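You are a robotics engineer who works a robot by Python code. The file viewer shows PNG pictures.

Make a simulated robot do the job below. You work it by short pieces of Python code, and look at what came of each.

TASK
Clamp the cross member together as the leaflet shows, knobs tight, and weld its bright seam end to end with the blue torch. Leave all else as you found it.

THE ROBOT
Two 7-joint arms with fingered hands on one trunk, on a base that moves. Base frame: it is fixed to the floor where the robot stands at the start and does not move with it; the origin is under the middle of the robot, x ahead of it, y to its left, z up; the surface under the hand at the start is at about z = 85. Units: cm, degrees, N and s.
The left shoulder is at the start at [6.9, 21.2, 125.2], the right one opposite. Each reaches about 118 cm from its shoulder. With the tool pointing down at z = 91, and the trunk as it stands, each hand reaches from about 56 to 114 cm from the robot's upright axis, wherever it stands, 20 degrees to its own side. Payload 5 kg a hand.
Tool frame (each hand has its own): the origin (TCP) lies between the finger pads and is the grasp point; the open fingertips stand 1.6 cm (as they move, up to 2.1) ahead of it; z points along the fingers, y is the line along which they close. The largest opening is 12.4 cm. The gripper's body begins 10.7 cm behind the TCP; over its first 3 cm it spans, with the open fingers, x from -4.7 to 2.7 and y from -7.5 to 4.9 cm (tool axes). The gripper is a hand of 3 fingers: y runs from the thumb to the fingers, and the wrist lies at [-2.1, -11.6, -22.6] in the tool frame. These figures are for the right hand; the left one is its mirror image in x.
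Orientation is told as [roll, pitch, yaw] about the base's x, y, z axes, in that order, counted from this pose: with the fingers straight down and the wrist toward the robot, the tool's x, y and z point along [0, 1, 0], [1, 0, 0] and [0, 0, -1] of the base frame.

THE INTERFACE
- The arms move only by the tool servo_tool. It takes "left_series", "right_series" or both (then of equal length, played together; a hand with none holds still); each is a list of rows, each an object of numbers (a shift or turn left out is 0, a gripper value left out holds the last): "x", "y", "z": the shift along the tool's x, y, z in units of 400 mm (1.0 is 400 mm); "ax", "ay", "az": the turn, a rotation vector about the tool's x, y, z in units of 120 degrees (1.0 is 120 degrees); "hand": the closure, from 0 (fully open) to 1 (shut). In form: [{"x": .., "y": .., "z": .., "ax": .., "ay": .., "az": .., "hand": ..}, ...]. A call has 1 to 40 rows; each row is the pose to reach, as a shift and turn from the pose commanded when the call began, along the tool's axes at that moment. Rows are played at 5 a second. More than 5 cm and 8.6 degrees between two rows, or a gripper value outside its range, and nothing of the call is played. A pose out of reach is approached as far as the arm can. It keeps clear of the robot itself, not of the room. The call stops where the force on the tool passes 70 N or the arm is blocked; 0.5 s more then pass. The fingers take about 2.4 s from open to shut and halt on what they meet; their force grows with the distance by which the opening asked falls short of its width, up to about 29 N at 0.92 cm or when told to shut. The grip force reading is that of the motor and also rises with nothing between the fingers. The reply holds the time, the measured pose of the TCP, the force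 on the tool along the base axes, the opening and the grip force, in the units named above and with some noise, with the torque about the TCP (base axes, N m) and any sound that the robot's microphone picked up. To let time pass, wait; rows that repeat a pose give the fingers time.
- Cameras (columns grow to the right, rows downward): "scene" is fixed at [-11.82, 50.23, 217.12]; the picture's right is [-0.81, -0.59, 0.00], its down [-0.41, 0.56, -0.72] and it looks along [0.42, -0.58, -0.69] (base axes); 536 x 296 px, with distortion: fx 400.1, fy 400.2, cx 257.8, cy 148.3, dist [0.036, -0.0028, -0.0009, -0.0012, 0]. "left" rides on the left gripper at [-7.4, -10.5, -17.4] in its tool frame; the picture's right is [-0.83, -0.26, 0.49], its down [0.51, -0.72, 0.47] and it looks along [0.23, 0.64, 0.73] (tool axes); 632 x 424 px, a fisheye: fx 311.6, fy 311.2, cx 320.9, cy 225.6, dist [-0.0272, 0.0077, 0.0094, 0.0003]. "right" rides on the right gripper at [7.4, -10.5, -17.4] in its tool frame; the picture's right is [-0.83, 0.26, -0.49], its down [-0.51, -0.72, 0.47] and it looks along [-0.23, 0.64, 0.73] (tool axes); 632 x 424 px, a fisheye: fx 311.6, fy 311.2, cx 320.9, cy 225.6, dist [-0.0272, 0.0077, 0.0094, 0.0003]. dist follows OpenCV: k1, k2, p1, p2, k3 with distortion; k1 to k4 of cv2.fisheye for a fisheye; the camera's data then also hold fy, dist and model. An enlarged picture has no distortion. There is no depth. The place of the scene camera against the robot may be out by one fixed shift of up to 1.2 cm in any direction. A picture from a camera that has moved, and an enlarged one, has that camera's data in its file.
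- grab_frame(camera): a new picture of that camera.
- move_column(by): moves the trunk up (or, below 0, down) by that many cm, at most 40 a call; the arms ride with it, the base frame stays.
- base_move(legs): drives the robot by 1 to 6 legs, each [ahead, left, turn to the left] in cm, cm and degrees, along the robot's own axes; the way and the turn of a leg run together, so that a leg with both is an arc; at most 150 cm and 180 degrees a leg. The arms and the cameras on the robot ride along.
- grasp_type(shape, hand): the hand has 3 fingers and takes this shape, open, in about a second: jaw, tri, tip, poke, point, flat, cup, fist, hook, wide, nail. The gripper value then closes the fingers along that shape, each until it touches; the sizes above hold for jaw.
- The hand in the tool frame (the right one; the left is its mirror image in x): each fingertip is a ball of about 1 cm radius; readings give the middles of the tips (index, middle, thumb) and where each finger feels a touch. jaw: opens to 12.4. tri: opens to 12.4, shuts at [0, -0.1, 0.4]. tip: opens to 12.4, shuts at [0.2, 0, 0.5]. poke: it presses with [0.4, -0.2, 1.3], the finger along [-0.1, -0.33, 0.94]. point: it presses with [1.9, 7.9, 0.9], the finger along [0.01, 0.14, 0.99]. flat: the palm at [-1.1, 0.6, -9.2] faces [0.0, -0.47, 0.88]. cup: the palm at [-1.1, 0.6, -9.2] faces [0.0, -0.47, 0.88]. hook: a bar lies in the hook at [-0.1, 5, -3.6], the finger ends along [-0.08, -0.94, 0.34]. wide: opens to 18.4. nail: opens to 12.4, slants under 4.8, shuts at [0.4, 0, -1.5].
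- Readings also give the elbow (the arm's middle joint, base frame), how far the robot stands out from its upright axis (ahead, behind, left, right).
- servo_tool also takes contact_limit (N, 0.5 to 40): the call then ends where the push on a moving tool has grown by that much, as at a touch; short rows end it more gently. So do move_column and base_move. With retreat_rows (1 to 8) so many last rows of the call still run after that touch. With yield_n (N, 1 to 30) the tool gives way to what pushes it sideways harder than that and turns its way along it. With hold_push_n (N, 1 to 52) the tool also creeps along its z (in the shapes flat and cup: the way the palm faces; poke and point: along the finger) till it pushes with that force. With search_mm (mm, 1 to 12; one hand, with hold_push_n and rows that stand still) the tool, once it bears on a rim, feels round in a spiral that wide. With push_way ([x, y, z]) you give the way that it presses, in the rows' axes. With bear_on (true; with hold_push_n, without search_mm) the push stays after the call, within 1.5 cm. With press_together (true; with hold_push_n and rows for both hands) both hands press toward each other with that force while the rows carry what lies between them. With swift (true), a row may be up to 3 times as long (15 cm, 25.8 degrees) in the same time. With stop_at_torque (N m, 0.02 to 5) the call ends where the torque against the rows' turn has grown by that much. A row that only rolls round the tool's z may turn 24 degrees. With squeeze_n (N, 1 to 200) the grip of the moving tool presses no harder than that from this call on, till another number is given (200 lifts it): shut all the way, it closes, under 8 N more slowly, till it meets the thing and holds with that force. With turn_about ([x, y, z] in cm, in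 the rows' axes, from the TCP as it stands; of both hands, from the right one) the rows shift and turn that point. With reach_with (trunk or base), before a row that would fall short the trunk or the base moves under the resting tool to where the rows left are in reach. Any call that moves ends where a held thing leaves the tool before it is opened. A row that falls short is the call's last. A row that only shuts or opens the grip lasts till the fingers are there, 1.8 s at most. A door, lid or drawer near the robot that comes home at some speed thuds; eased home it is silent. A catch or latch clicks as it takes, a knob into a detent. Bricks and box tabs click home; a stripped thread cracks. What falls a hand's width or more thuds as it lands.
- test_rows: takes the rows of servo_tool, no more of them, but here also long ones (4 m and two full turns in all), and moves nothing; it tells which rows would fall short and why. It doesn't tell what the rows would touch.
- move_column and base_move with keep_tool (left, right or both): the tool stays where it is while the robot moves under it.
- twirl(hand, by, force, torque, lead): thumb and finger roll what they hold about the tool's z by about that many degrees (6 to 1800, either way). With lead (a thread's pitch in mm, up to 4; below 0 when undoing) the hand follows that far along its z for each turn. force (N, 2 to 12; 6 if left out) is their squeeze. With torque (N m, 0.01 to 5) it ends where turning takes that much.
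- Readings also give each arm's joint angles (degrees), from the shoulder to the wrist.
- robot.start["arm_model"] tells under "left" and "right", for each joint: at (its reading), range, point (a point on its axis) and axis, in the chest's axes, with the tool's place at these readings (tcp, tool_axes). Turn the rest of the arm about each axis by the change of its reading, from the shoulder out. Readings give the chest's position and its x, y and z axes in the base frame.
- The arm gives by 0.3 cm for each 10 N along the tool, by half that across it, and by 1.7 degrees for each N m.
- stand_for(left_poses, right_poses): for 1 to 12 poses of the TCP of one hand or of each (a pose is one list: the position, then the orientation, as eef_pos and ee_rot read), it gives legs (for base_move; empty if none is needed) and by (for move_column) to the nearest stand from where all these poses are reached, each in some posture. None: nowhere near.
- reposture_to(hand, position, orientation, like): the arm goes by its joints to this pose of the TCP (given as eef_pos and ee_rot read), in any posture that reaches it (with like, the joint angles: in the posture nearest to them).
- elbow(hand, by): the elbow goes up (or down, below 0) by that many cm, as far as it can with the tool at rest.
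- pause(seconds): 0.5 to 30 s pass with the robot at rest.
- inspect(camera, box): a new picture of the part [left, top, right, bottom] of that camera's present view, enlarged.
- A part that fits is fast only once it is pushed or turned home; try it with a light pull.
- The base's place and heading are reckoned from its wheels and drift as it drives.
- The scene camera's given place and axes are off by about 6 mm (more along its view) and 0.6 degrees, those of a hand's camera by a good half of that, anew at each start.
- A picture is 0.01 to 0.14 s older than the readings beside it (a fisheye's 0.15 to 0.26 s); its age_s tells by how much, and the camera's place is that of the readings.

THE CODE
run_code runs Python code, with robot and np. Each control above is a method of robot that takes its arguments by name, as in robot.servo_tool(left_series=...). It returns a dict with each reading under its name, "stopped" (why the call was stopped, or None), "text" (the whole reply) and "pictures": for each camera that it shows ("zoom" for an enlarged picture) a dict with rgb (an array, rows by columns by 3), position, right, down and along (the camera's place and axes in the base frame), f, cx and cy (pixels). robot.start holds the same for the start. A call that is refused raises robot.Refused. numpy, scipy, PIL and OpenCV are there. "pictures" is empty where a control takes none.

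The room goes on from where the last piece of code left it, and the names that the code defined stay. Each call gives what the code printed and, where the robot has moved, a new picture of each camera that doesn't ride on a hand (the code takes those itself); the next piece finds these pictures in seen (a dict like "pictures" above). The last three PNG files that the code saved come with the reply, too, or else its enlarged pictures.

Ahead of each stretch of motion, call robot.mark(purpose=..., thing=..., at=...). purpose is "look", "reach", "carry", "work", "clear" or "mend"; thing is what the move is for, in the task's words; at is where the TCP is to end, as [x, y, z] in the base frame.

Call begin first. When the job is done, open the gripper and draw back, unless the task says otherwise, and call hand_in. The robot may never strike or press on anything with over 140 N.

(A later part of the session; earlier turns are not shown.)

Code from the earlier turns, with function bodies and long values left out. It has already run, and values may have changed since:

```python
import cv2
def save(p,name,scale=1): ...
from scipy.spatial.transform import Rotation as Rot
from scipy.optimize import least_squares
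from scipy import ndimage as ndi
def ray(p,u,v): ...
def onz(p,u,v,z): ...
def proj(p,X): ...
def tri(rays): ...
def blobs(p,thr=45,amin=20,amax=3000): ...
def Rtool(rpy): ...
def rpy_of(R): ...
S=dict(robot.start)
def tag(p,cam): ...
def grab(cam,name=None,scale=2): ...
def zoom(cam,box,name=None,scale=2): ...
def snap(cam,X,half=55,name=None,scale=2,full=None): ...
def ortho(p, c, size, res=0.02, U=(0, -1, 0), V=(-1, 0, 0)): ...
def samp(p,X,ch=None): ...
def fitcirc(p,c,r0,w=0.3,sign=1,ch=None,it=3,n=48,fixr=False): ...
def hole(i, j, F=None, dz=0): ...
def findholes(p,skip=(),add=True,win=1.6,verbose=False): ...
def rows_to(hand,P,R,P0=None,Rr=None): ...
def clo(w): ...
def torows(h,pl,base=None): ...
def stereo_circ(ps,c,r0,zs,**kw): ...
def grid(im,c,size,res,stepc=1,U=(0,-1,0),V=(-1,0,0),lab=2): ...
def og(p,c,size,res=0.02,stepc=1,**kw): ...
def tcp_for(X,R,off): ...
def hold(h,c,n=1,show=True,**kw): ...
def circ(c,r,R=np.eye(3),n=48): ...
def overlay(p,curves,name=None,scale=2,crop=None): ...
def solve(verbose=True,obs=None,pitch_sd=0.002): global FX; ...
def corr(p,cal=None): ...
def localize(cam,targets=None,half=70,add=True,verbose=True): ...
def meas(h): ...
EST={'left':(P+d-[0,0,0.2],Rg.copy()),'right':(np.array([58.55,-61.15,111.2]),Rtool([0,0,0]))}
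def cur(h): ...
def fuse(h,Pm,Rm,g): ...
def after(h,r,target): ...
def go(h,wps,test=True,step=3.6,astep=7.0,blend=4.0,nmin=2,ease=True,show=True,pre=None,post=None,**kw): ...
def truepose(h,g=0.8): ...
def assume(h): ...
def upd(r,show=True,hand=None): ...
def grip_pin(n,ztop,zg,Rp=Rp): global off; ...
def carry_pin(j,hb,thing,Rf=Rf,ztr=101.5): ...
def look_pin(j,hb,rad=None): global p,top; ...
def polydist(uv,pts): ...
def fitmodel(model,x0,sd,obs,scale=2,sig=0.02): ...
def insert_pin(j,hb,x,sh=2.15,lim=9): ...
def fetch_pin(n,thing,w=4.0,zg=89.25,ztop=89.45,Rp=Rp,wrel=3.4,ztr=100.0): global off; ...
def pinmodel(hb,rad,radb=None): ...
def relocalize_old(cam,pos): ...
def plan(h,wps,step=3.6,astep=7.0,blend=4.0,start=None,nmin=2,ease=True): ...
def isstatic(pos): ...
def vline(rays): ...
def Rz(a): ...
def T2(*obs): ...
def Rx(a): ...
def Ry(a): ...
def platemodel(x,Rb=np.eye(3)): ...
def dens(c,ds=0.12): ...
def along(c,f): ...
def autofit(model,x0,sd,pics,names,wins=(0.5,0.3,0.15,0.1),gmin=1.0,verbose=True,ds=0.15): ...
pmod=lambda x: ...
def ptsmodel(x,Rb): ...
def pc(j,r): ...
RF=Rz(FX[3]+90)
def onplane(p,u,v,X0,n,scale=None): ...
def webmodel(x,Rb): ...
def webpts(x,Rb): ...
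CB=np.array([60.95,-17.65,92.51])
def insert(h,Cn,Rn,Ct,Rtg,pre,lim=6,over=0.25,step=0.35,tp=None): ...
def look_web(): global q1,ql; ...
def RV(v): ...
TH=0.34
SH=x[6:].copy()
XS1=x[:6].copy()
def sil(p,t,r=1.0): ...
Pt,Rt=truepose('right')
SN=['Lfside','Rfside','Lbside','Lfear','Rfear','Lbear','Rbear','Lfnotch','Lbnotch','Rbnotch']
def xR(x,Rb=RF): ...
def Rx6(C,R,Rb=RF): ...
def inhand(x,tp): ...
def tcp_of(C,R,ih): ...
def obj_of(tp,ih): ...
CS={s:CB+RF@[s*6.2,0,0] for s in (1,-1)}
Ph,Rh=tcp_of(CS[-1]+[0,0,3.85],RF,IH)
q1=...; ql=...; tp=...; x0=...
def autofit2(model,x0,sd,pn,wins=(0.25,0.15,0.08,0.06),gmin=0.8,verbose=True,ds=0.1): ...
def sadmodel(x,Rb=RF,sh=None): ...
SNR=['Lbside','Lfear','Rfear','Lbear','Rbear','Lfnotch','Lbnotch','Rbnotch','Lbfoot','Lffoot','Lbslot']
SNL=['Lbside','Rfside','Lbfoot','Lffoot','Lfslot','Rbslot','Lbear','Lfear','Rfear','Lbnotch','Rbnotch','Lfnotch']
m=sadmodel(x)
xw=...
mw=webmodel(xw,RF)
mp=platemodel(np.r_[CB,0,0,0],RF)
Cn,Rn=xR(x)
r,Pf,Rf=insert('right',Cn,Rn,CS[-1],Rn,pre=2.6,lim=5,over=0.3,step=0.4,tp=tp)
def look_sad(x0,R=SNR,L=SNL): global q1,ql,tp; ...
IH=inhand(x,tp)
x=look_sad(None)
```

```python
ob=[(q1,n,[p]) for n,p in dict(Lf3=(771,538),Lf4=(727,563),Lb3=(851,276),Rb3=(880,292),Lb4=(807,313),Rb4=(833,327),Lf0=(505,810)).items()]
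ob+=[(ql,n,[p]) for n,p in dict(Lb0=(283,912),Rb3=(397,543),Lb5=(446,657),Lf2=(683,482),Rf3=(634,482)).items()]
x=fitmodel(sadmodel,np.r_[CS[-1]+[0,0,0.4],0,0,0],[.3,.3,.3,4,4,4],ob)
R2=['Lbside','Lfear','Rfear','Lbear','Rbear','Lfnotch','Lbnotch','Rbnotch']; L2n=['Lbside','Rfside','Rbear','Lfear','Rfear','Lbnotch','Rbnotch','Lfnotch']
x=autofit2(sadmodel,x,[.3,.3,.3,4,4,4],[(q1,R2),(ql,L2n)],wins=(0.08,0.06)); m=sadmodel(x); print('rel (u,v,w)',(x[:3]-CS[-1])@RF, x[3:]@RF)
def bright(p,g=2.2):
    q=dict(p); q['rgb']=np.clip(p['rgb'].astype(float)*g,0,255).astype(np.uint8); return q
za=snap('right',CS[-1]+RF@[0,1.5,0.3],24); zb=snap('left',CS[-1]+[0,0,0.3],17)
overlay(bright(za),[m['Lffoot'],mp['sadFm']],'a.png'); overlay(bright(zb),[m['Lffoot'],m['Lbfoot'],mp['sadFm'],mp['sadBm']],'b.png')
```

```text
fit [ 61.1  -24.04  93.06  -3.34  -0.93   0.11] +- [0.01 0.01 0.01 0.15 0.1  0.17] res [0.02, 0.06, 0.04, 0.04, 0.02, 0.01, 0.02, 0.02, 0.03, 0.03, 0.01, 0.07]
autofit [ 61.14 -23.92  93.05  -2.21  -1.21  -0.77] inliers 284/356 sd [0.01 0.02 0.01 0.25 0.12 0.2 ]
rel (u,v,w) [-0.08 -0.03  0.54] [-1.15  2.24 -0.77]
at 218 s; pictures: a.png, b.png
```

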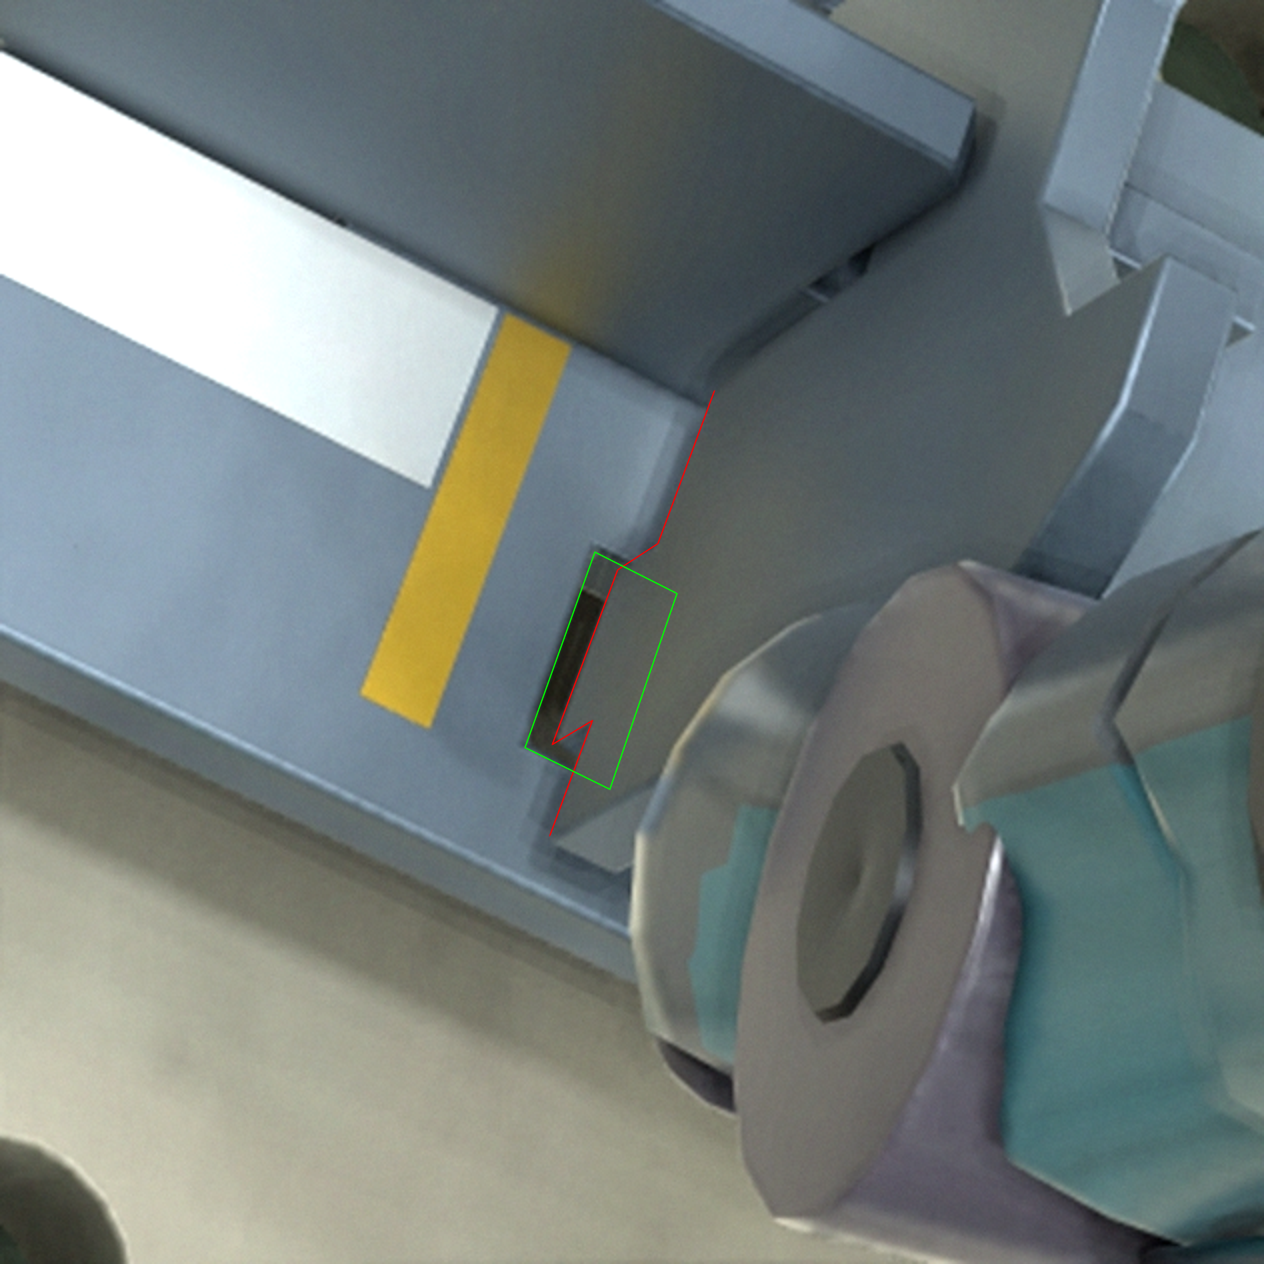

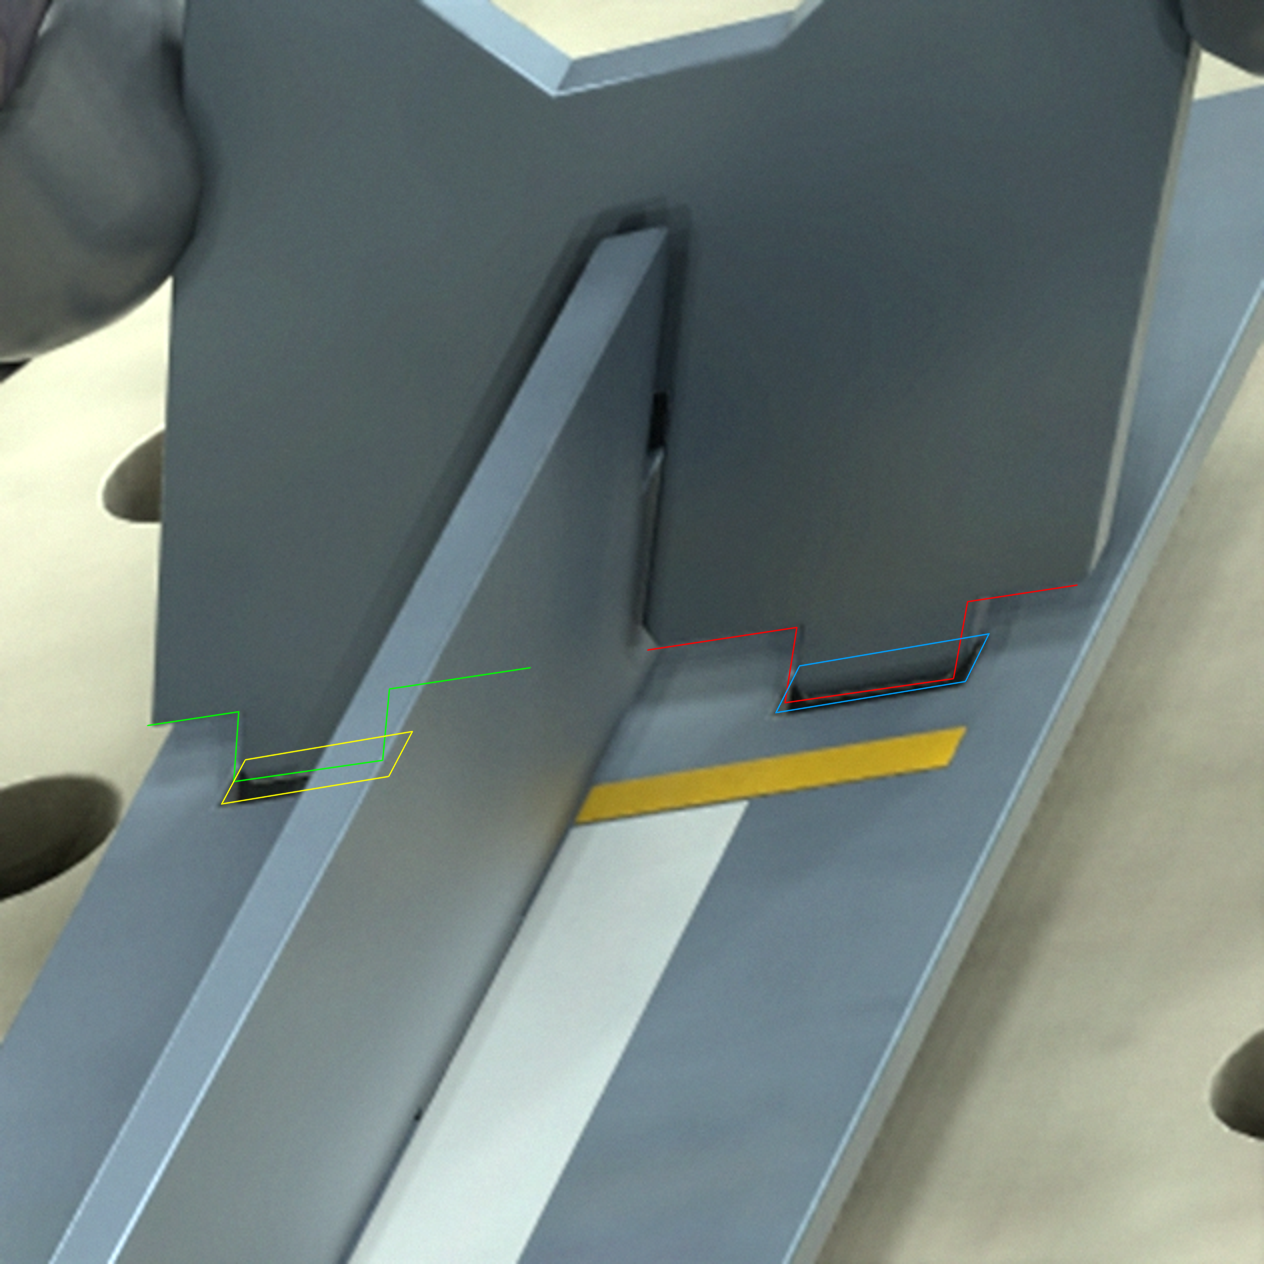

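```python
robot.mark(purpose='work',thing='first saddle',at=[61.15,-23.98,97.1])
Cn,Rn=xR(x); IH=inhand(x,tp)
r,Pf,Rf=insert('right',Cn,Rn,CS[-1]+RF@[0.03,0,0],RF@Ry(-0.6),pre=0.65,lim=6,over=0.35,step=0.25,tp=tp)
localize('right',add=False); localize('left',add=False); tp=truepose('right')
za=snap('right',CS[-1]+RF@[0,1.5,0.3],24); zb=snap('left',CS[-1]+[0,0,0.3],17)
m=sadmodel(np.r_[CS[-1],0,0,0])
overlay(bright(za),[m['Lffoot'],mp['sadFm']],'a.png'); overlay(bright(zb),[m['Lffoot'],m['Lbfoot'],m['Lbnotch']],'b.png')
```

```text
shift [-0.03  0.11 -0.54] turn [2.81 1.22 0.77]
right pos [61.2, -24.11, 96.89] rot [2.9, 1.0, 1.9] F [0.1, 2.2, 4.6] T [-0.02, -0.06, 0.01] w 5.02 gf 7.9 elb [16.75, -50.97, 101.63] | t 219.7
   > right_touch: [[0.01, 2.68, 0.49], -, [0.02, -2.95, 0.43]]
short by [ 0.21 -0.02 -0.11]
localized right 25 holes; dev [ 0.02 -0.03 -0.06 -0.06  0.02  0.08] err 0.003
localized left 36 holes; dev [ 0.11  0.05  0.03 -0.03  0.03  0.02] err 0.004
at 220 s; pictures: scene, a.png, b.png
```

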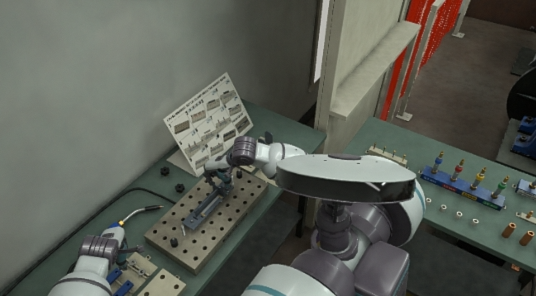

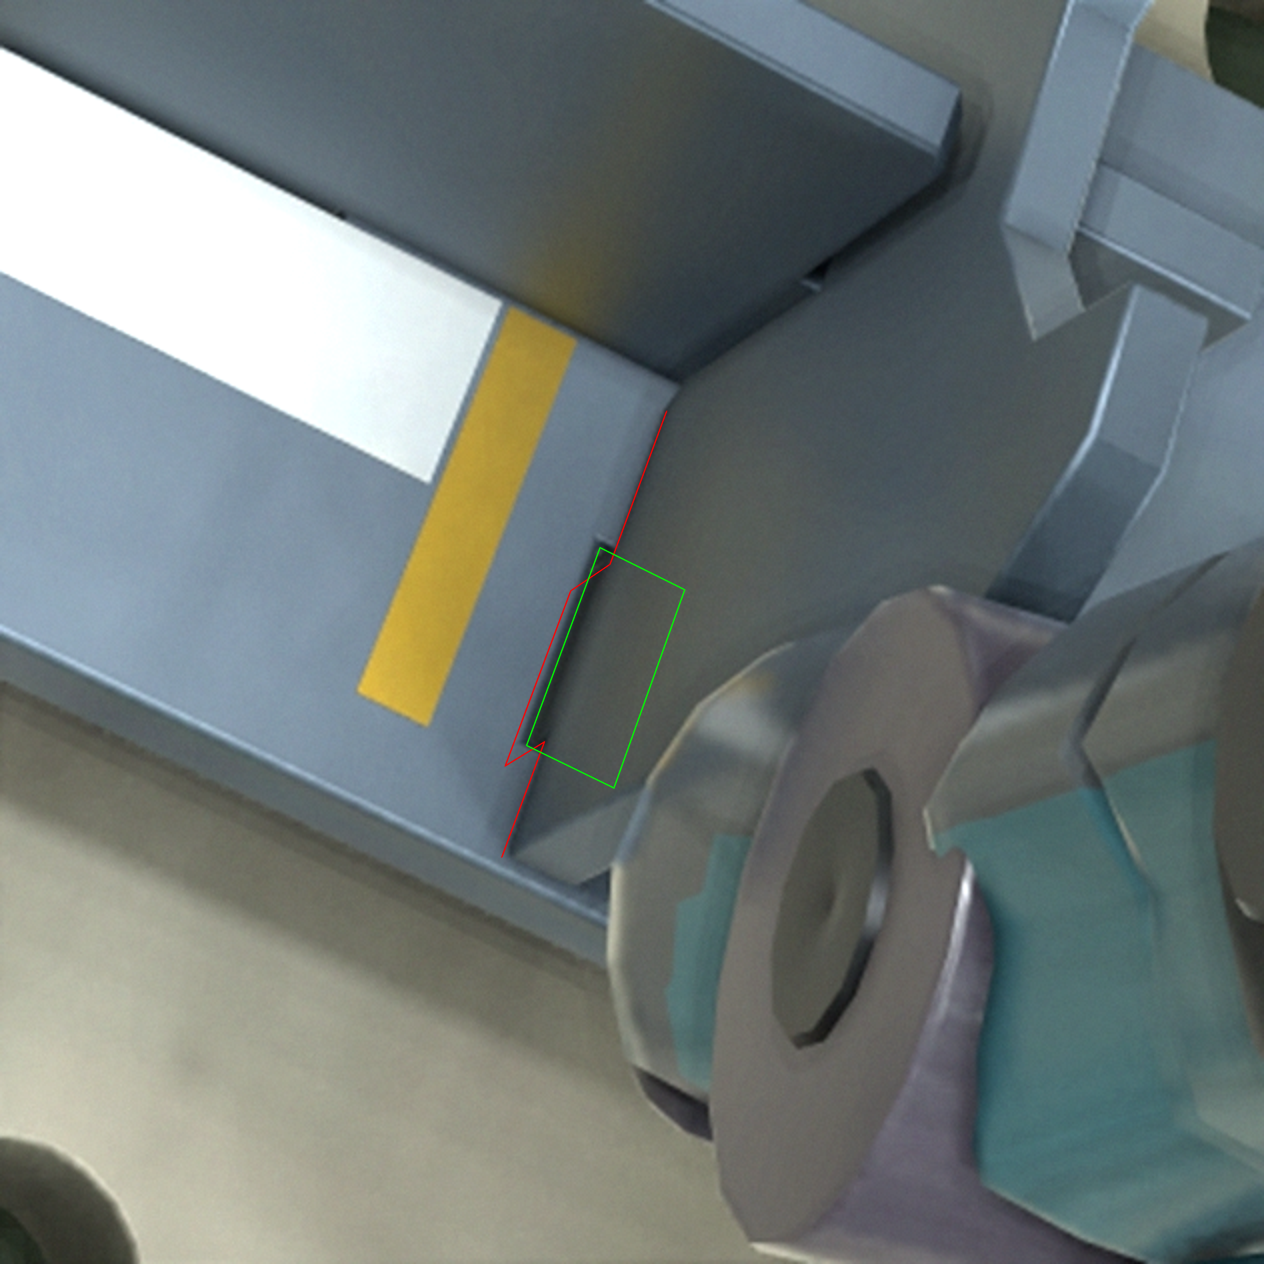

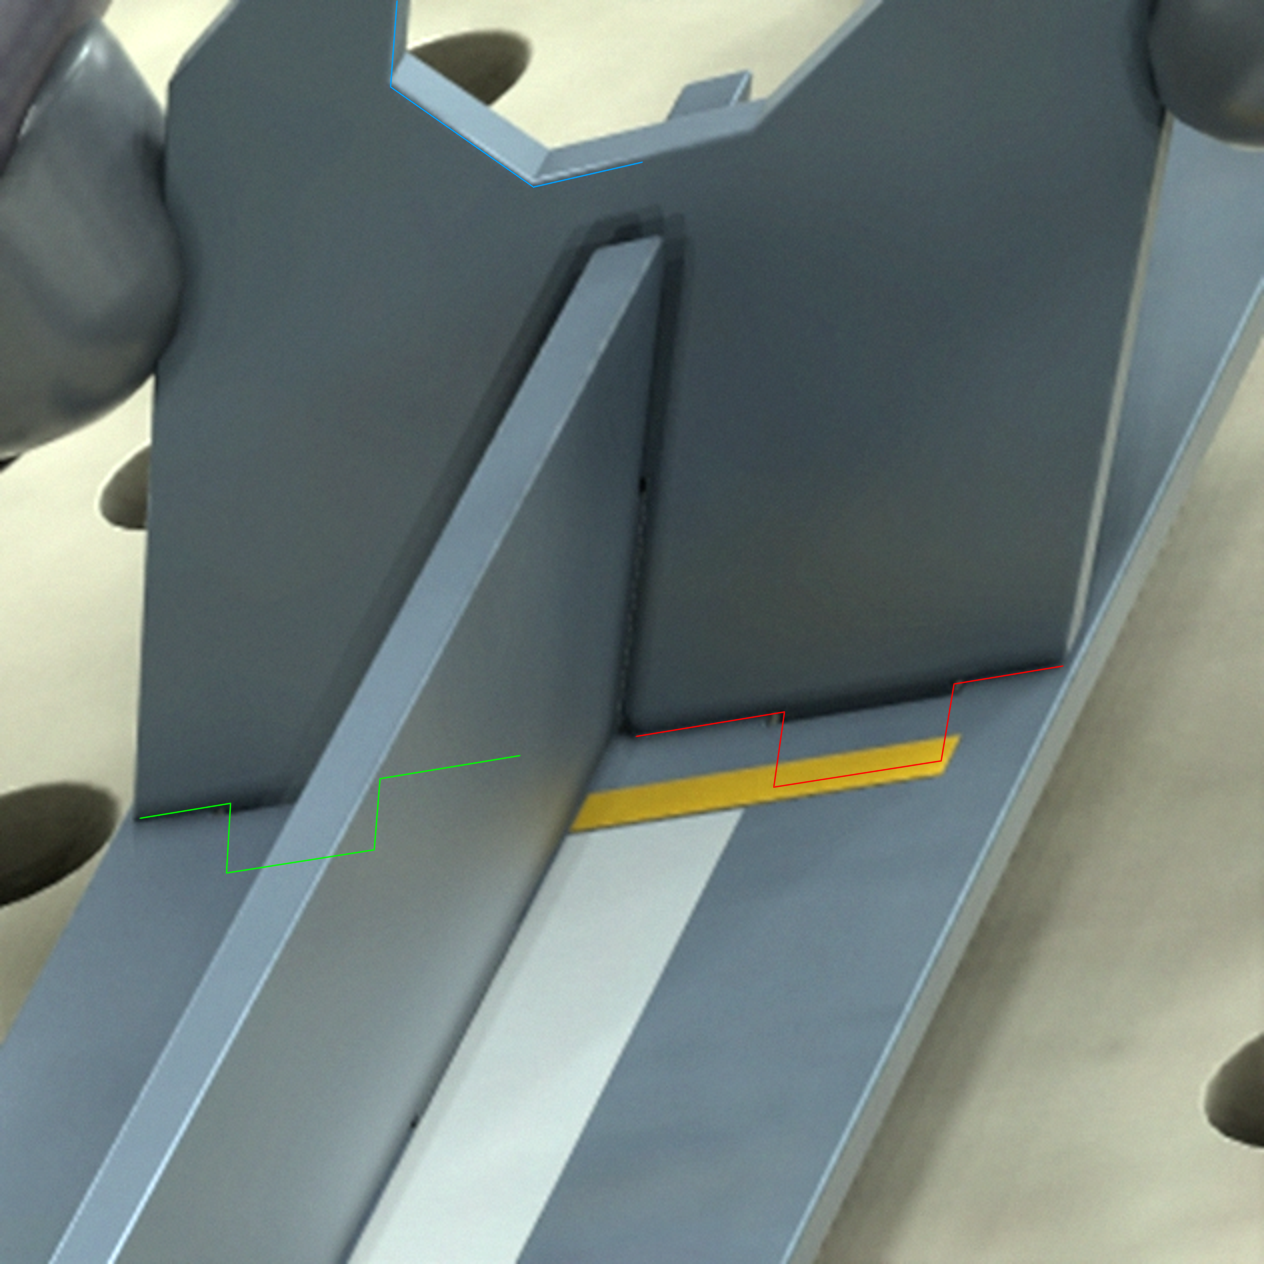

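```python
XF=np.array([-0.08,0,0.45])
P,R=meas('right'); EST['right']=(tp[0]-[0,0,0.15],tp[1])
robot.mark(purpose='clear',thing='first saddle',at=[61.4,-26,99.5])
r=go('right',[(tp[0]+[0,-0.3,1.8],R,clo(7.6))],pre=[clo(7.0)]*2,step=1.8,ease=False)
XS2=XS1.copy(); XS2[:3]+=RF@[-5.8,0,0]
Rg=Rtool([0,0,1.5]); Pg=tcp_for(XS2[:3]+[0,0,4.2],Rg,XF)
robot.mark(purpose='reach',thing='second saddle',at=list(map(float,Pg)))
r=go('right',[([62.3,-35,99.8],Rg,clo(8)),(Pg+[0,1,6.5],Rg,clo(8)),(Pg+[0,0,2],Rg,clo(7.4)),(Pg,Rg,clo(7.0))],step=3.2,blend=3)
localize('right',add=False); tp=truepose('right'); print(tp[0],rpy_of(tp[1]))
q1=snap('right',XS2[:3]+[0,0,4],85); ql=snap('left',XS2[:3]+[0,0,4],25)
x=autofit2(sadmodel,XS2,[.3,.3,.03,1,1,2],[(q1,R2+['Lfside','Rfside'])],wins=(0.2,0.12,0.08,0.06)); m=sadmodel(x)
overlay(q1,[m[k] for k in R2],'a.png'); overlay(ql,[m[k] for k in L2n],'b.png')
print('saddle in tool',inhand(x,tp)[0], rpy_of(tp[1])[2]-1.43-x[5])
```

```text
right pos [61.25, -24.47, 98.71] rot [2.9, 1.2, 2.2] F [0.4, -0.4, -0.9] T [-0.01, 0.0, -0.03] w 7.59 gf 0.1 elb [17.36, -51.18, 102.34] | t 222.8
right pos [64.89, -53.08, 90.54] rot [0.4, 0.1, 1.6] F [-0.5, -1.1, 0.1] T [0.03, 0.0, 0.0] w 7.12 gf 0.0 elb [9.45, -59.27, 108.09] | t 225.9
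localized right 10 holes; dev [ 0.08 -0.09 -0.18  0.    0.09 -0.01] err 0.002
[ 64.8  -52.97  90.71] [0.49 0.1  1.61]
autofit [ 64.83 -53.19  86.1    0.04  -0.11   0.38] inliers 196/216 sd [0.05 0.03 0.03 0.36 0.5  0.21]
saddle in tool [-0.26  0.03  4.6 ] -0.20227317160355035
at 226 s; pictures: scene, a.png, b.png
```

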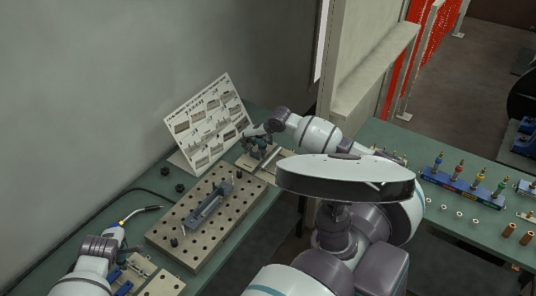

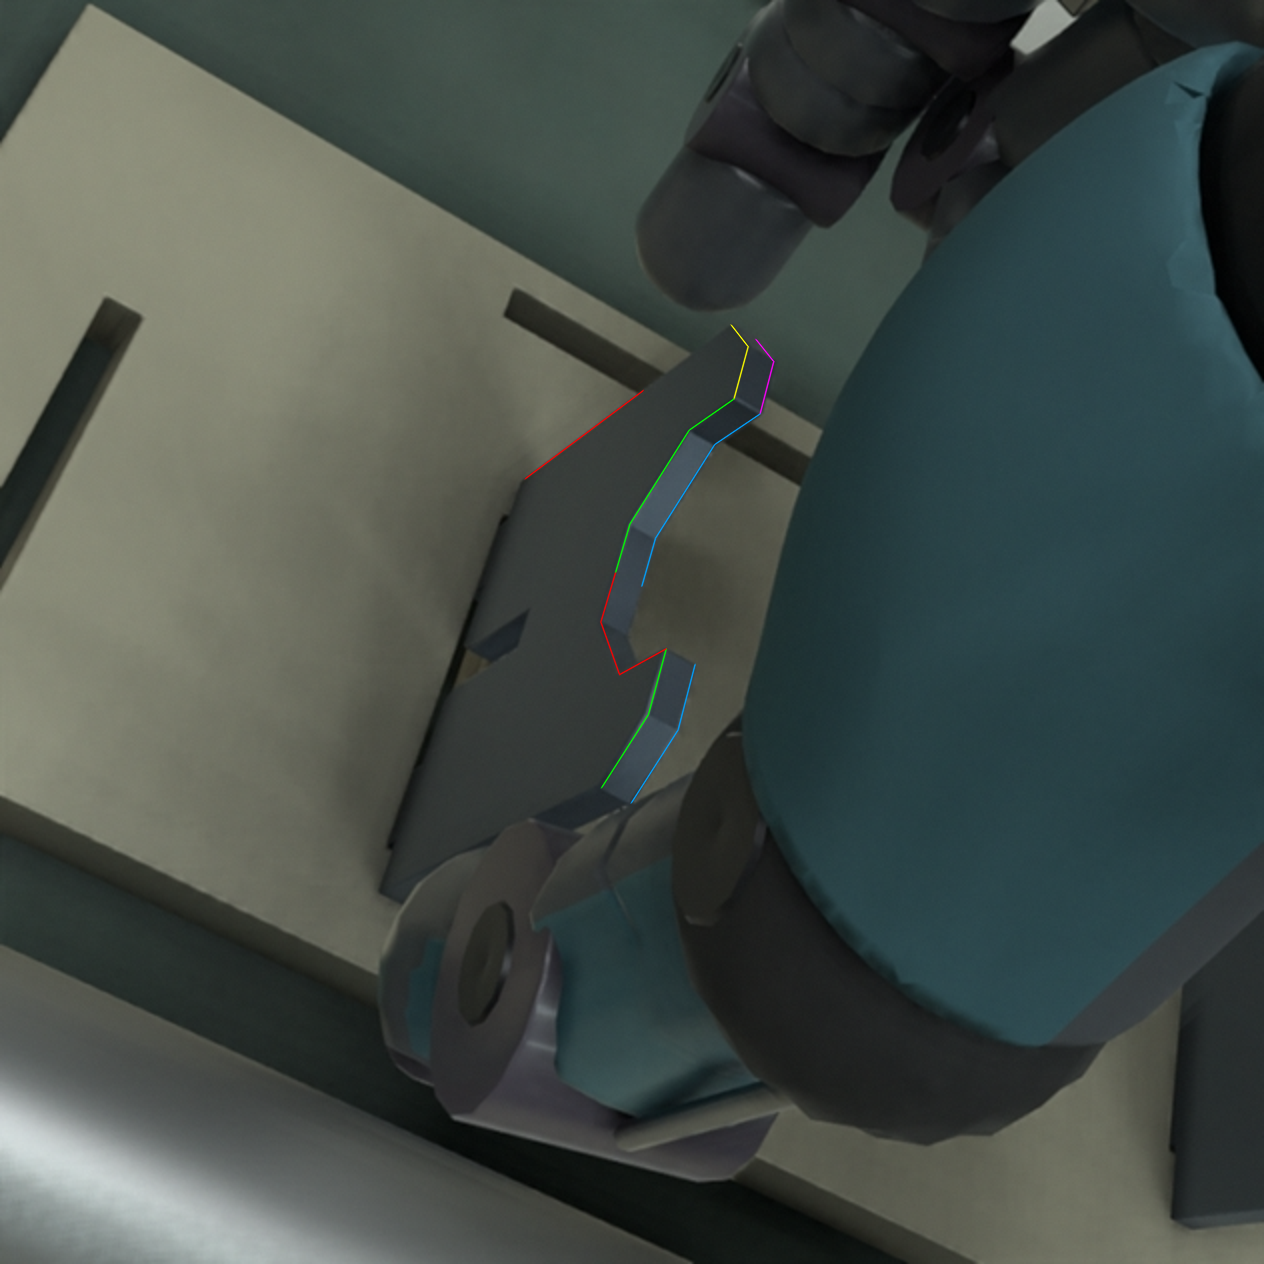

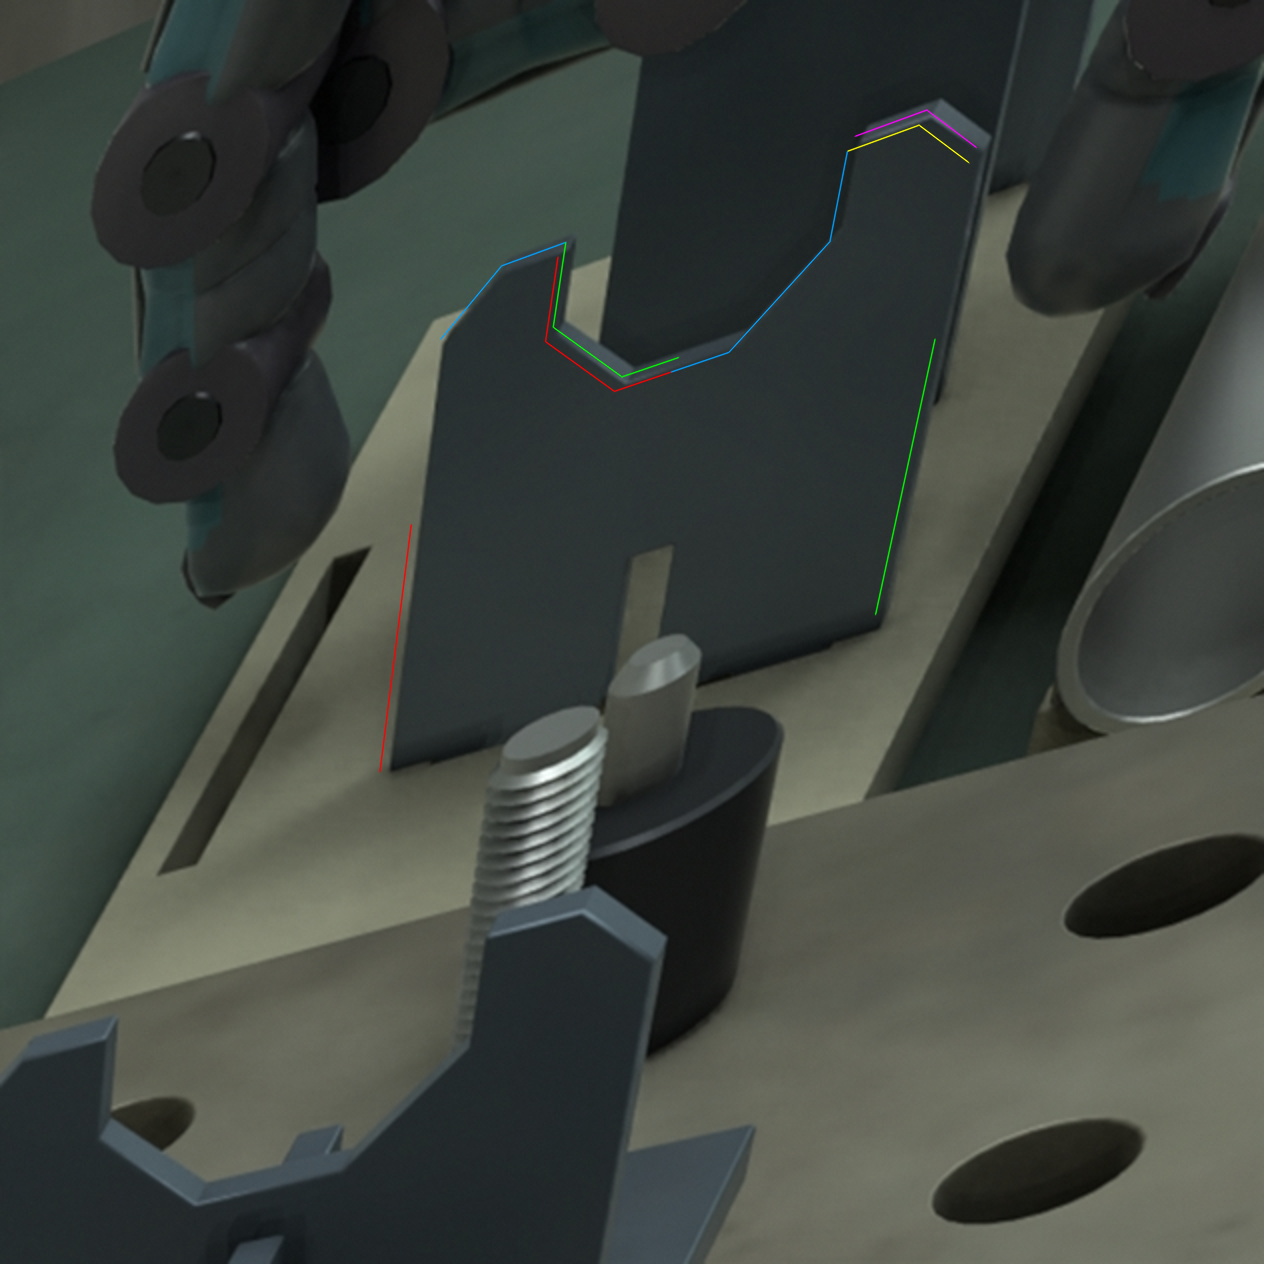

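```python
EST['right']=tp
r=go('right',[(tp[0]+[-0.1,-0.05,0],tp[1],clo(6.6))],ease=1,post=[clo(6.2),1,1,1,1],squeeze_n=8)
localize('right',add=False); tp=truepose('right')
q1=snap('right',XS2[:3]+[0,0,4],85)
x=autofit2(sadmodel,x,[.3,.3,.03,1,1,2],[(q1,R2)],wins=(0.12,0.08,0.06)); IH=inhand(x,tp); print('in hand',IH[0])
if r['stopped'] is None and 4.8<S['right_gripper_width']<5.5 and abs(IH[0][0]+0.05)<0.3:
    EST['right']=tp; Pt,Rt=tp
    Ph,Rh=tcp_of(CS[1]+[0,0,3.85],RF,IH); print(Ph,rpy_of(Rh))
    robot.mark(purpose='carry',thing='second saddle',at=list(map(float,Ph-[0,0,3.85])))
    r=go('right',[(Pt+[0,0,1.3],Rt)],step=0.6,ease=False)
    if r['stopped'] is None and S['right_gripper_width']>4.8:
        r=go('right',[([Pt[0],Pt[1],99],Rt),([63,-38,104.8],Rh),([61.3,-22,105.2],Rh),(Ph+[0,0,2.8],Rh),(Ph,Rh)],step=2.9,blend=3)
        x=look_sad(None,SNR,SNL); print('rel (u,v,w)',(x[:3]-CS[1])@RF, x[3:]@RF)
```

```text
right pos [64.79, -53.16, 90.66] rot [0.4, 0.1, 1.6] F [0.19, -0.11, 0.03] T [0.04, 0.0, 0.01] w 5.07 gf 7.9 elb [9.37, -59.16, 108.41] | t 228.4
   > right_touch: [[0.15, 2.72, 0.53], -, [0.05, -3.0, 0.4]]
localized right 10 holes; dev [ 0.02  0.04 -0.05 -0.08  0.02 -0.1 ] err 0.002
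autofit [ 64.91 -53.18  86.11   0.19  -0.39   0.15] inliers 164/171 sd [0.04 0.03 0.03 0.36 0.49 0.26]
in hand [-0.09  0.04  4.62]
[ 60.78 -11.38 100.98] [0.24 0.41 1.55]
right pos [64.88, -53.06, 91.86] rot [0.3, 0.1, 1.6] F [-0.3, -0.5, -1.3] T [-0.01, -0.01, -0.01] w 5.03 gf 8.1 elb [9.59, -59.69, 108.49] | t 229.4
   > right_touch: [[0.12, 2.63, 0.5], -, [-0.07, -2.96, 0.41]]
right pos [60.67, -11.33, 100.69] rot [-0.1, 0.4, 1.6] F [-0.5, 0.5, 0.0] T [-0.01, -0.02, 0.03] w 5.03 gf 7.5 elb [25.25, -43.79, 101.13] | t 234.1
   > right_touch: [[0.12, 2.7, 0.52], -, [-0.03, -2.88, 0.46]]
localized right 13 holes; dev [ 0.02 -0.03 -0.15 -0.02 -0.07 -0.03] err 0.002
localized left 34 holes; dev [ 0.09  0.    0.02 -0.04  0.04  0.02] err 0.003
autofit [ 60.56 -11.23  96.2    1.74   0.56   0.14] inliers 449/534 sd [0.01 0.01 0.01 0.09 0.09 0.12]
rel (u,v,w) [0.23 0.23 3.69] [ 0.52 -1.75  0.14]
at 234 s; pictures: scene, a.png, b.png
```

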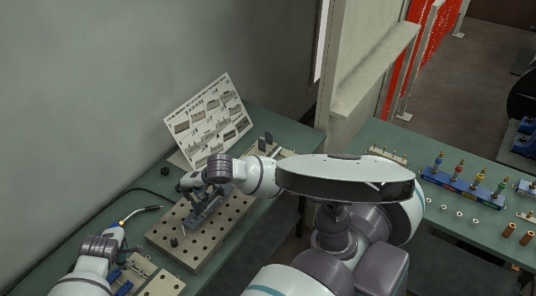

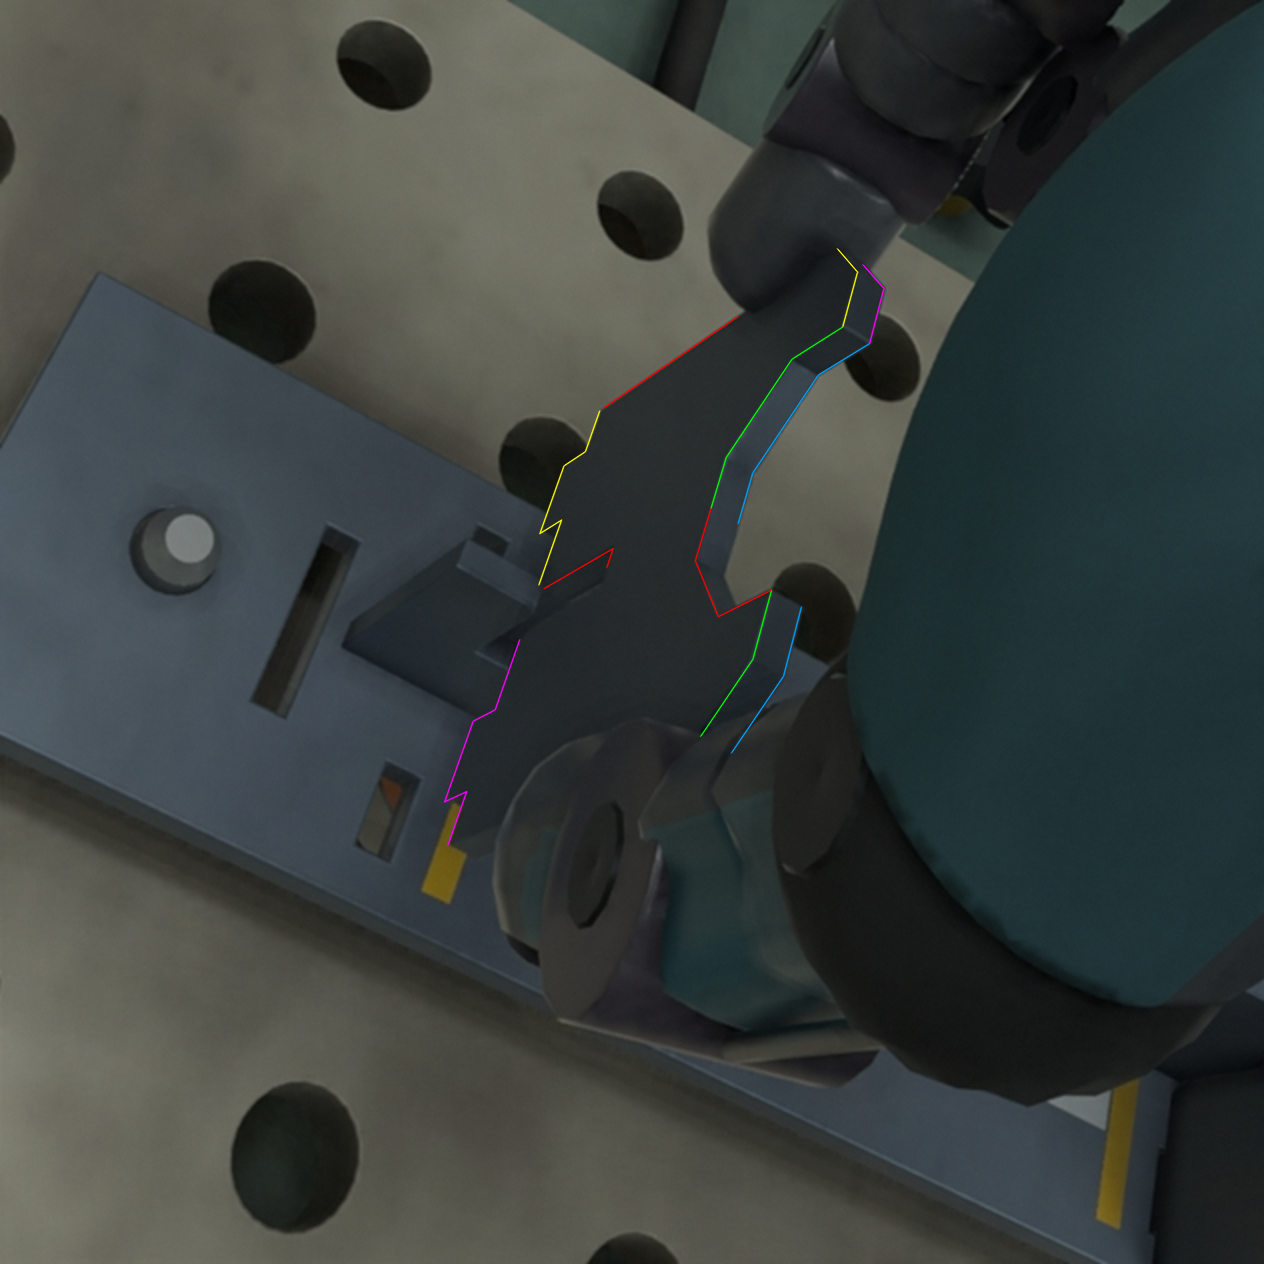

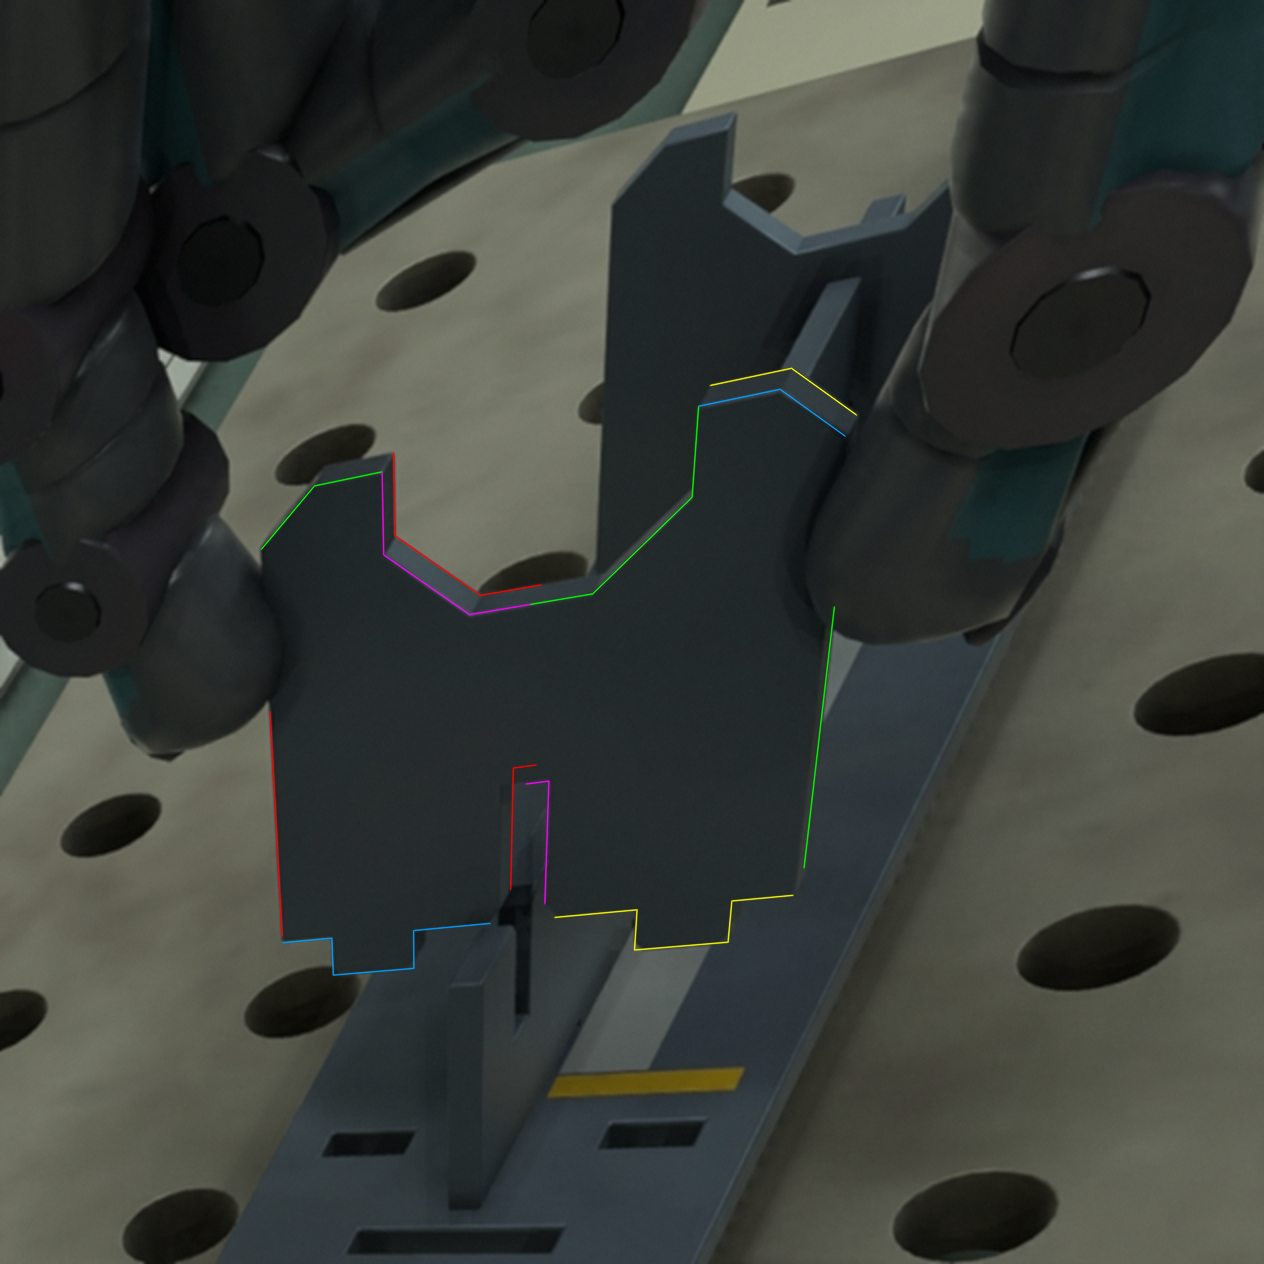

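```python
Cn,Rn=xR(x); IH=inhand(x,tp); EST['right']=tp
P1,R1_=tcp_of(CS[1]+[0,0,3.6],RF,IH); P2,_=tcp_of(CS[1]+[0,0,2.15],RF,IH)
r=go('right',[(P1,R1_),(P2,R1_)],step=0.5,astep=1.5,blend=0.2,contact_limit=4)
SNR2=['Lbside','Lfear','Rfear','Lbear','Rbear','Lfnotch','Lbnotch','Rbnotch','Lffoot']; SNL2=['Lbside','Rfside','Lbfoot','Lffoot','Lbear','Lfear','Rfear','Lbnotch','Rbnotch','Lfnotch']
x=look_sad(None,SNR2,SNL2); print('rel (u,v,w)',(x[:3]-CS[1])@RF, x[3:]@RF)
```

```text
right pos [60.85, -11.35, 99.24] rot [-1.9, 0.2, 1.5] F [1.1, 0.8, -1.8] T [-0.01, -0.01, 0.03] w 5.03 gf 8.0 elb [24.76, -43.52, 101.24] | t 235.9
   > right_touch: [[0.2, 2.66, 0.49], -, [0.03, -2.95, 0.4]]
localized right 13 holes; dev [ 0.01 -0.02 -0.04 -0.04 -0.11 -0.01] err 0.003
localized left 30 holes; dev [ 0.09  0.01  0.02 -0.05  0.04  0.02] err 0.003
autofit [ 60.83 -11.49  94.65   0.2    0.21   0.04] inliers 382/446 sd [0.01 0.01 0.01 0.1  0.1  0.12]
rel (u,v,w) [-0.04 -0.03  2.14] [ 0.21 -0.21  0.04]
at 236 s; pictures: scene, a.png, b.png
```

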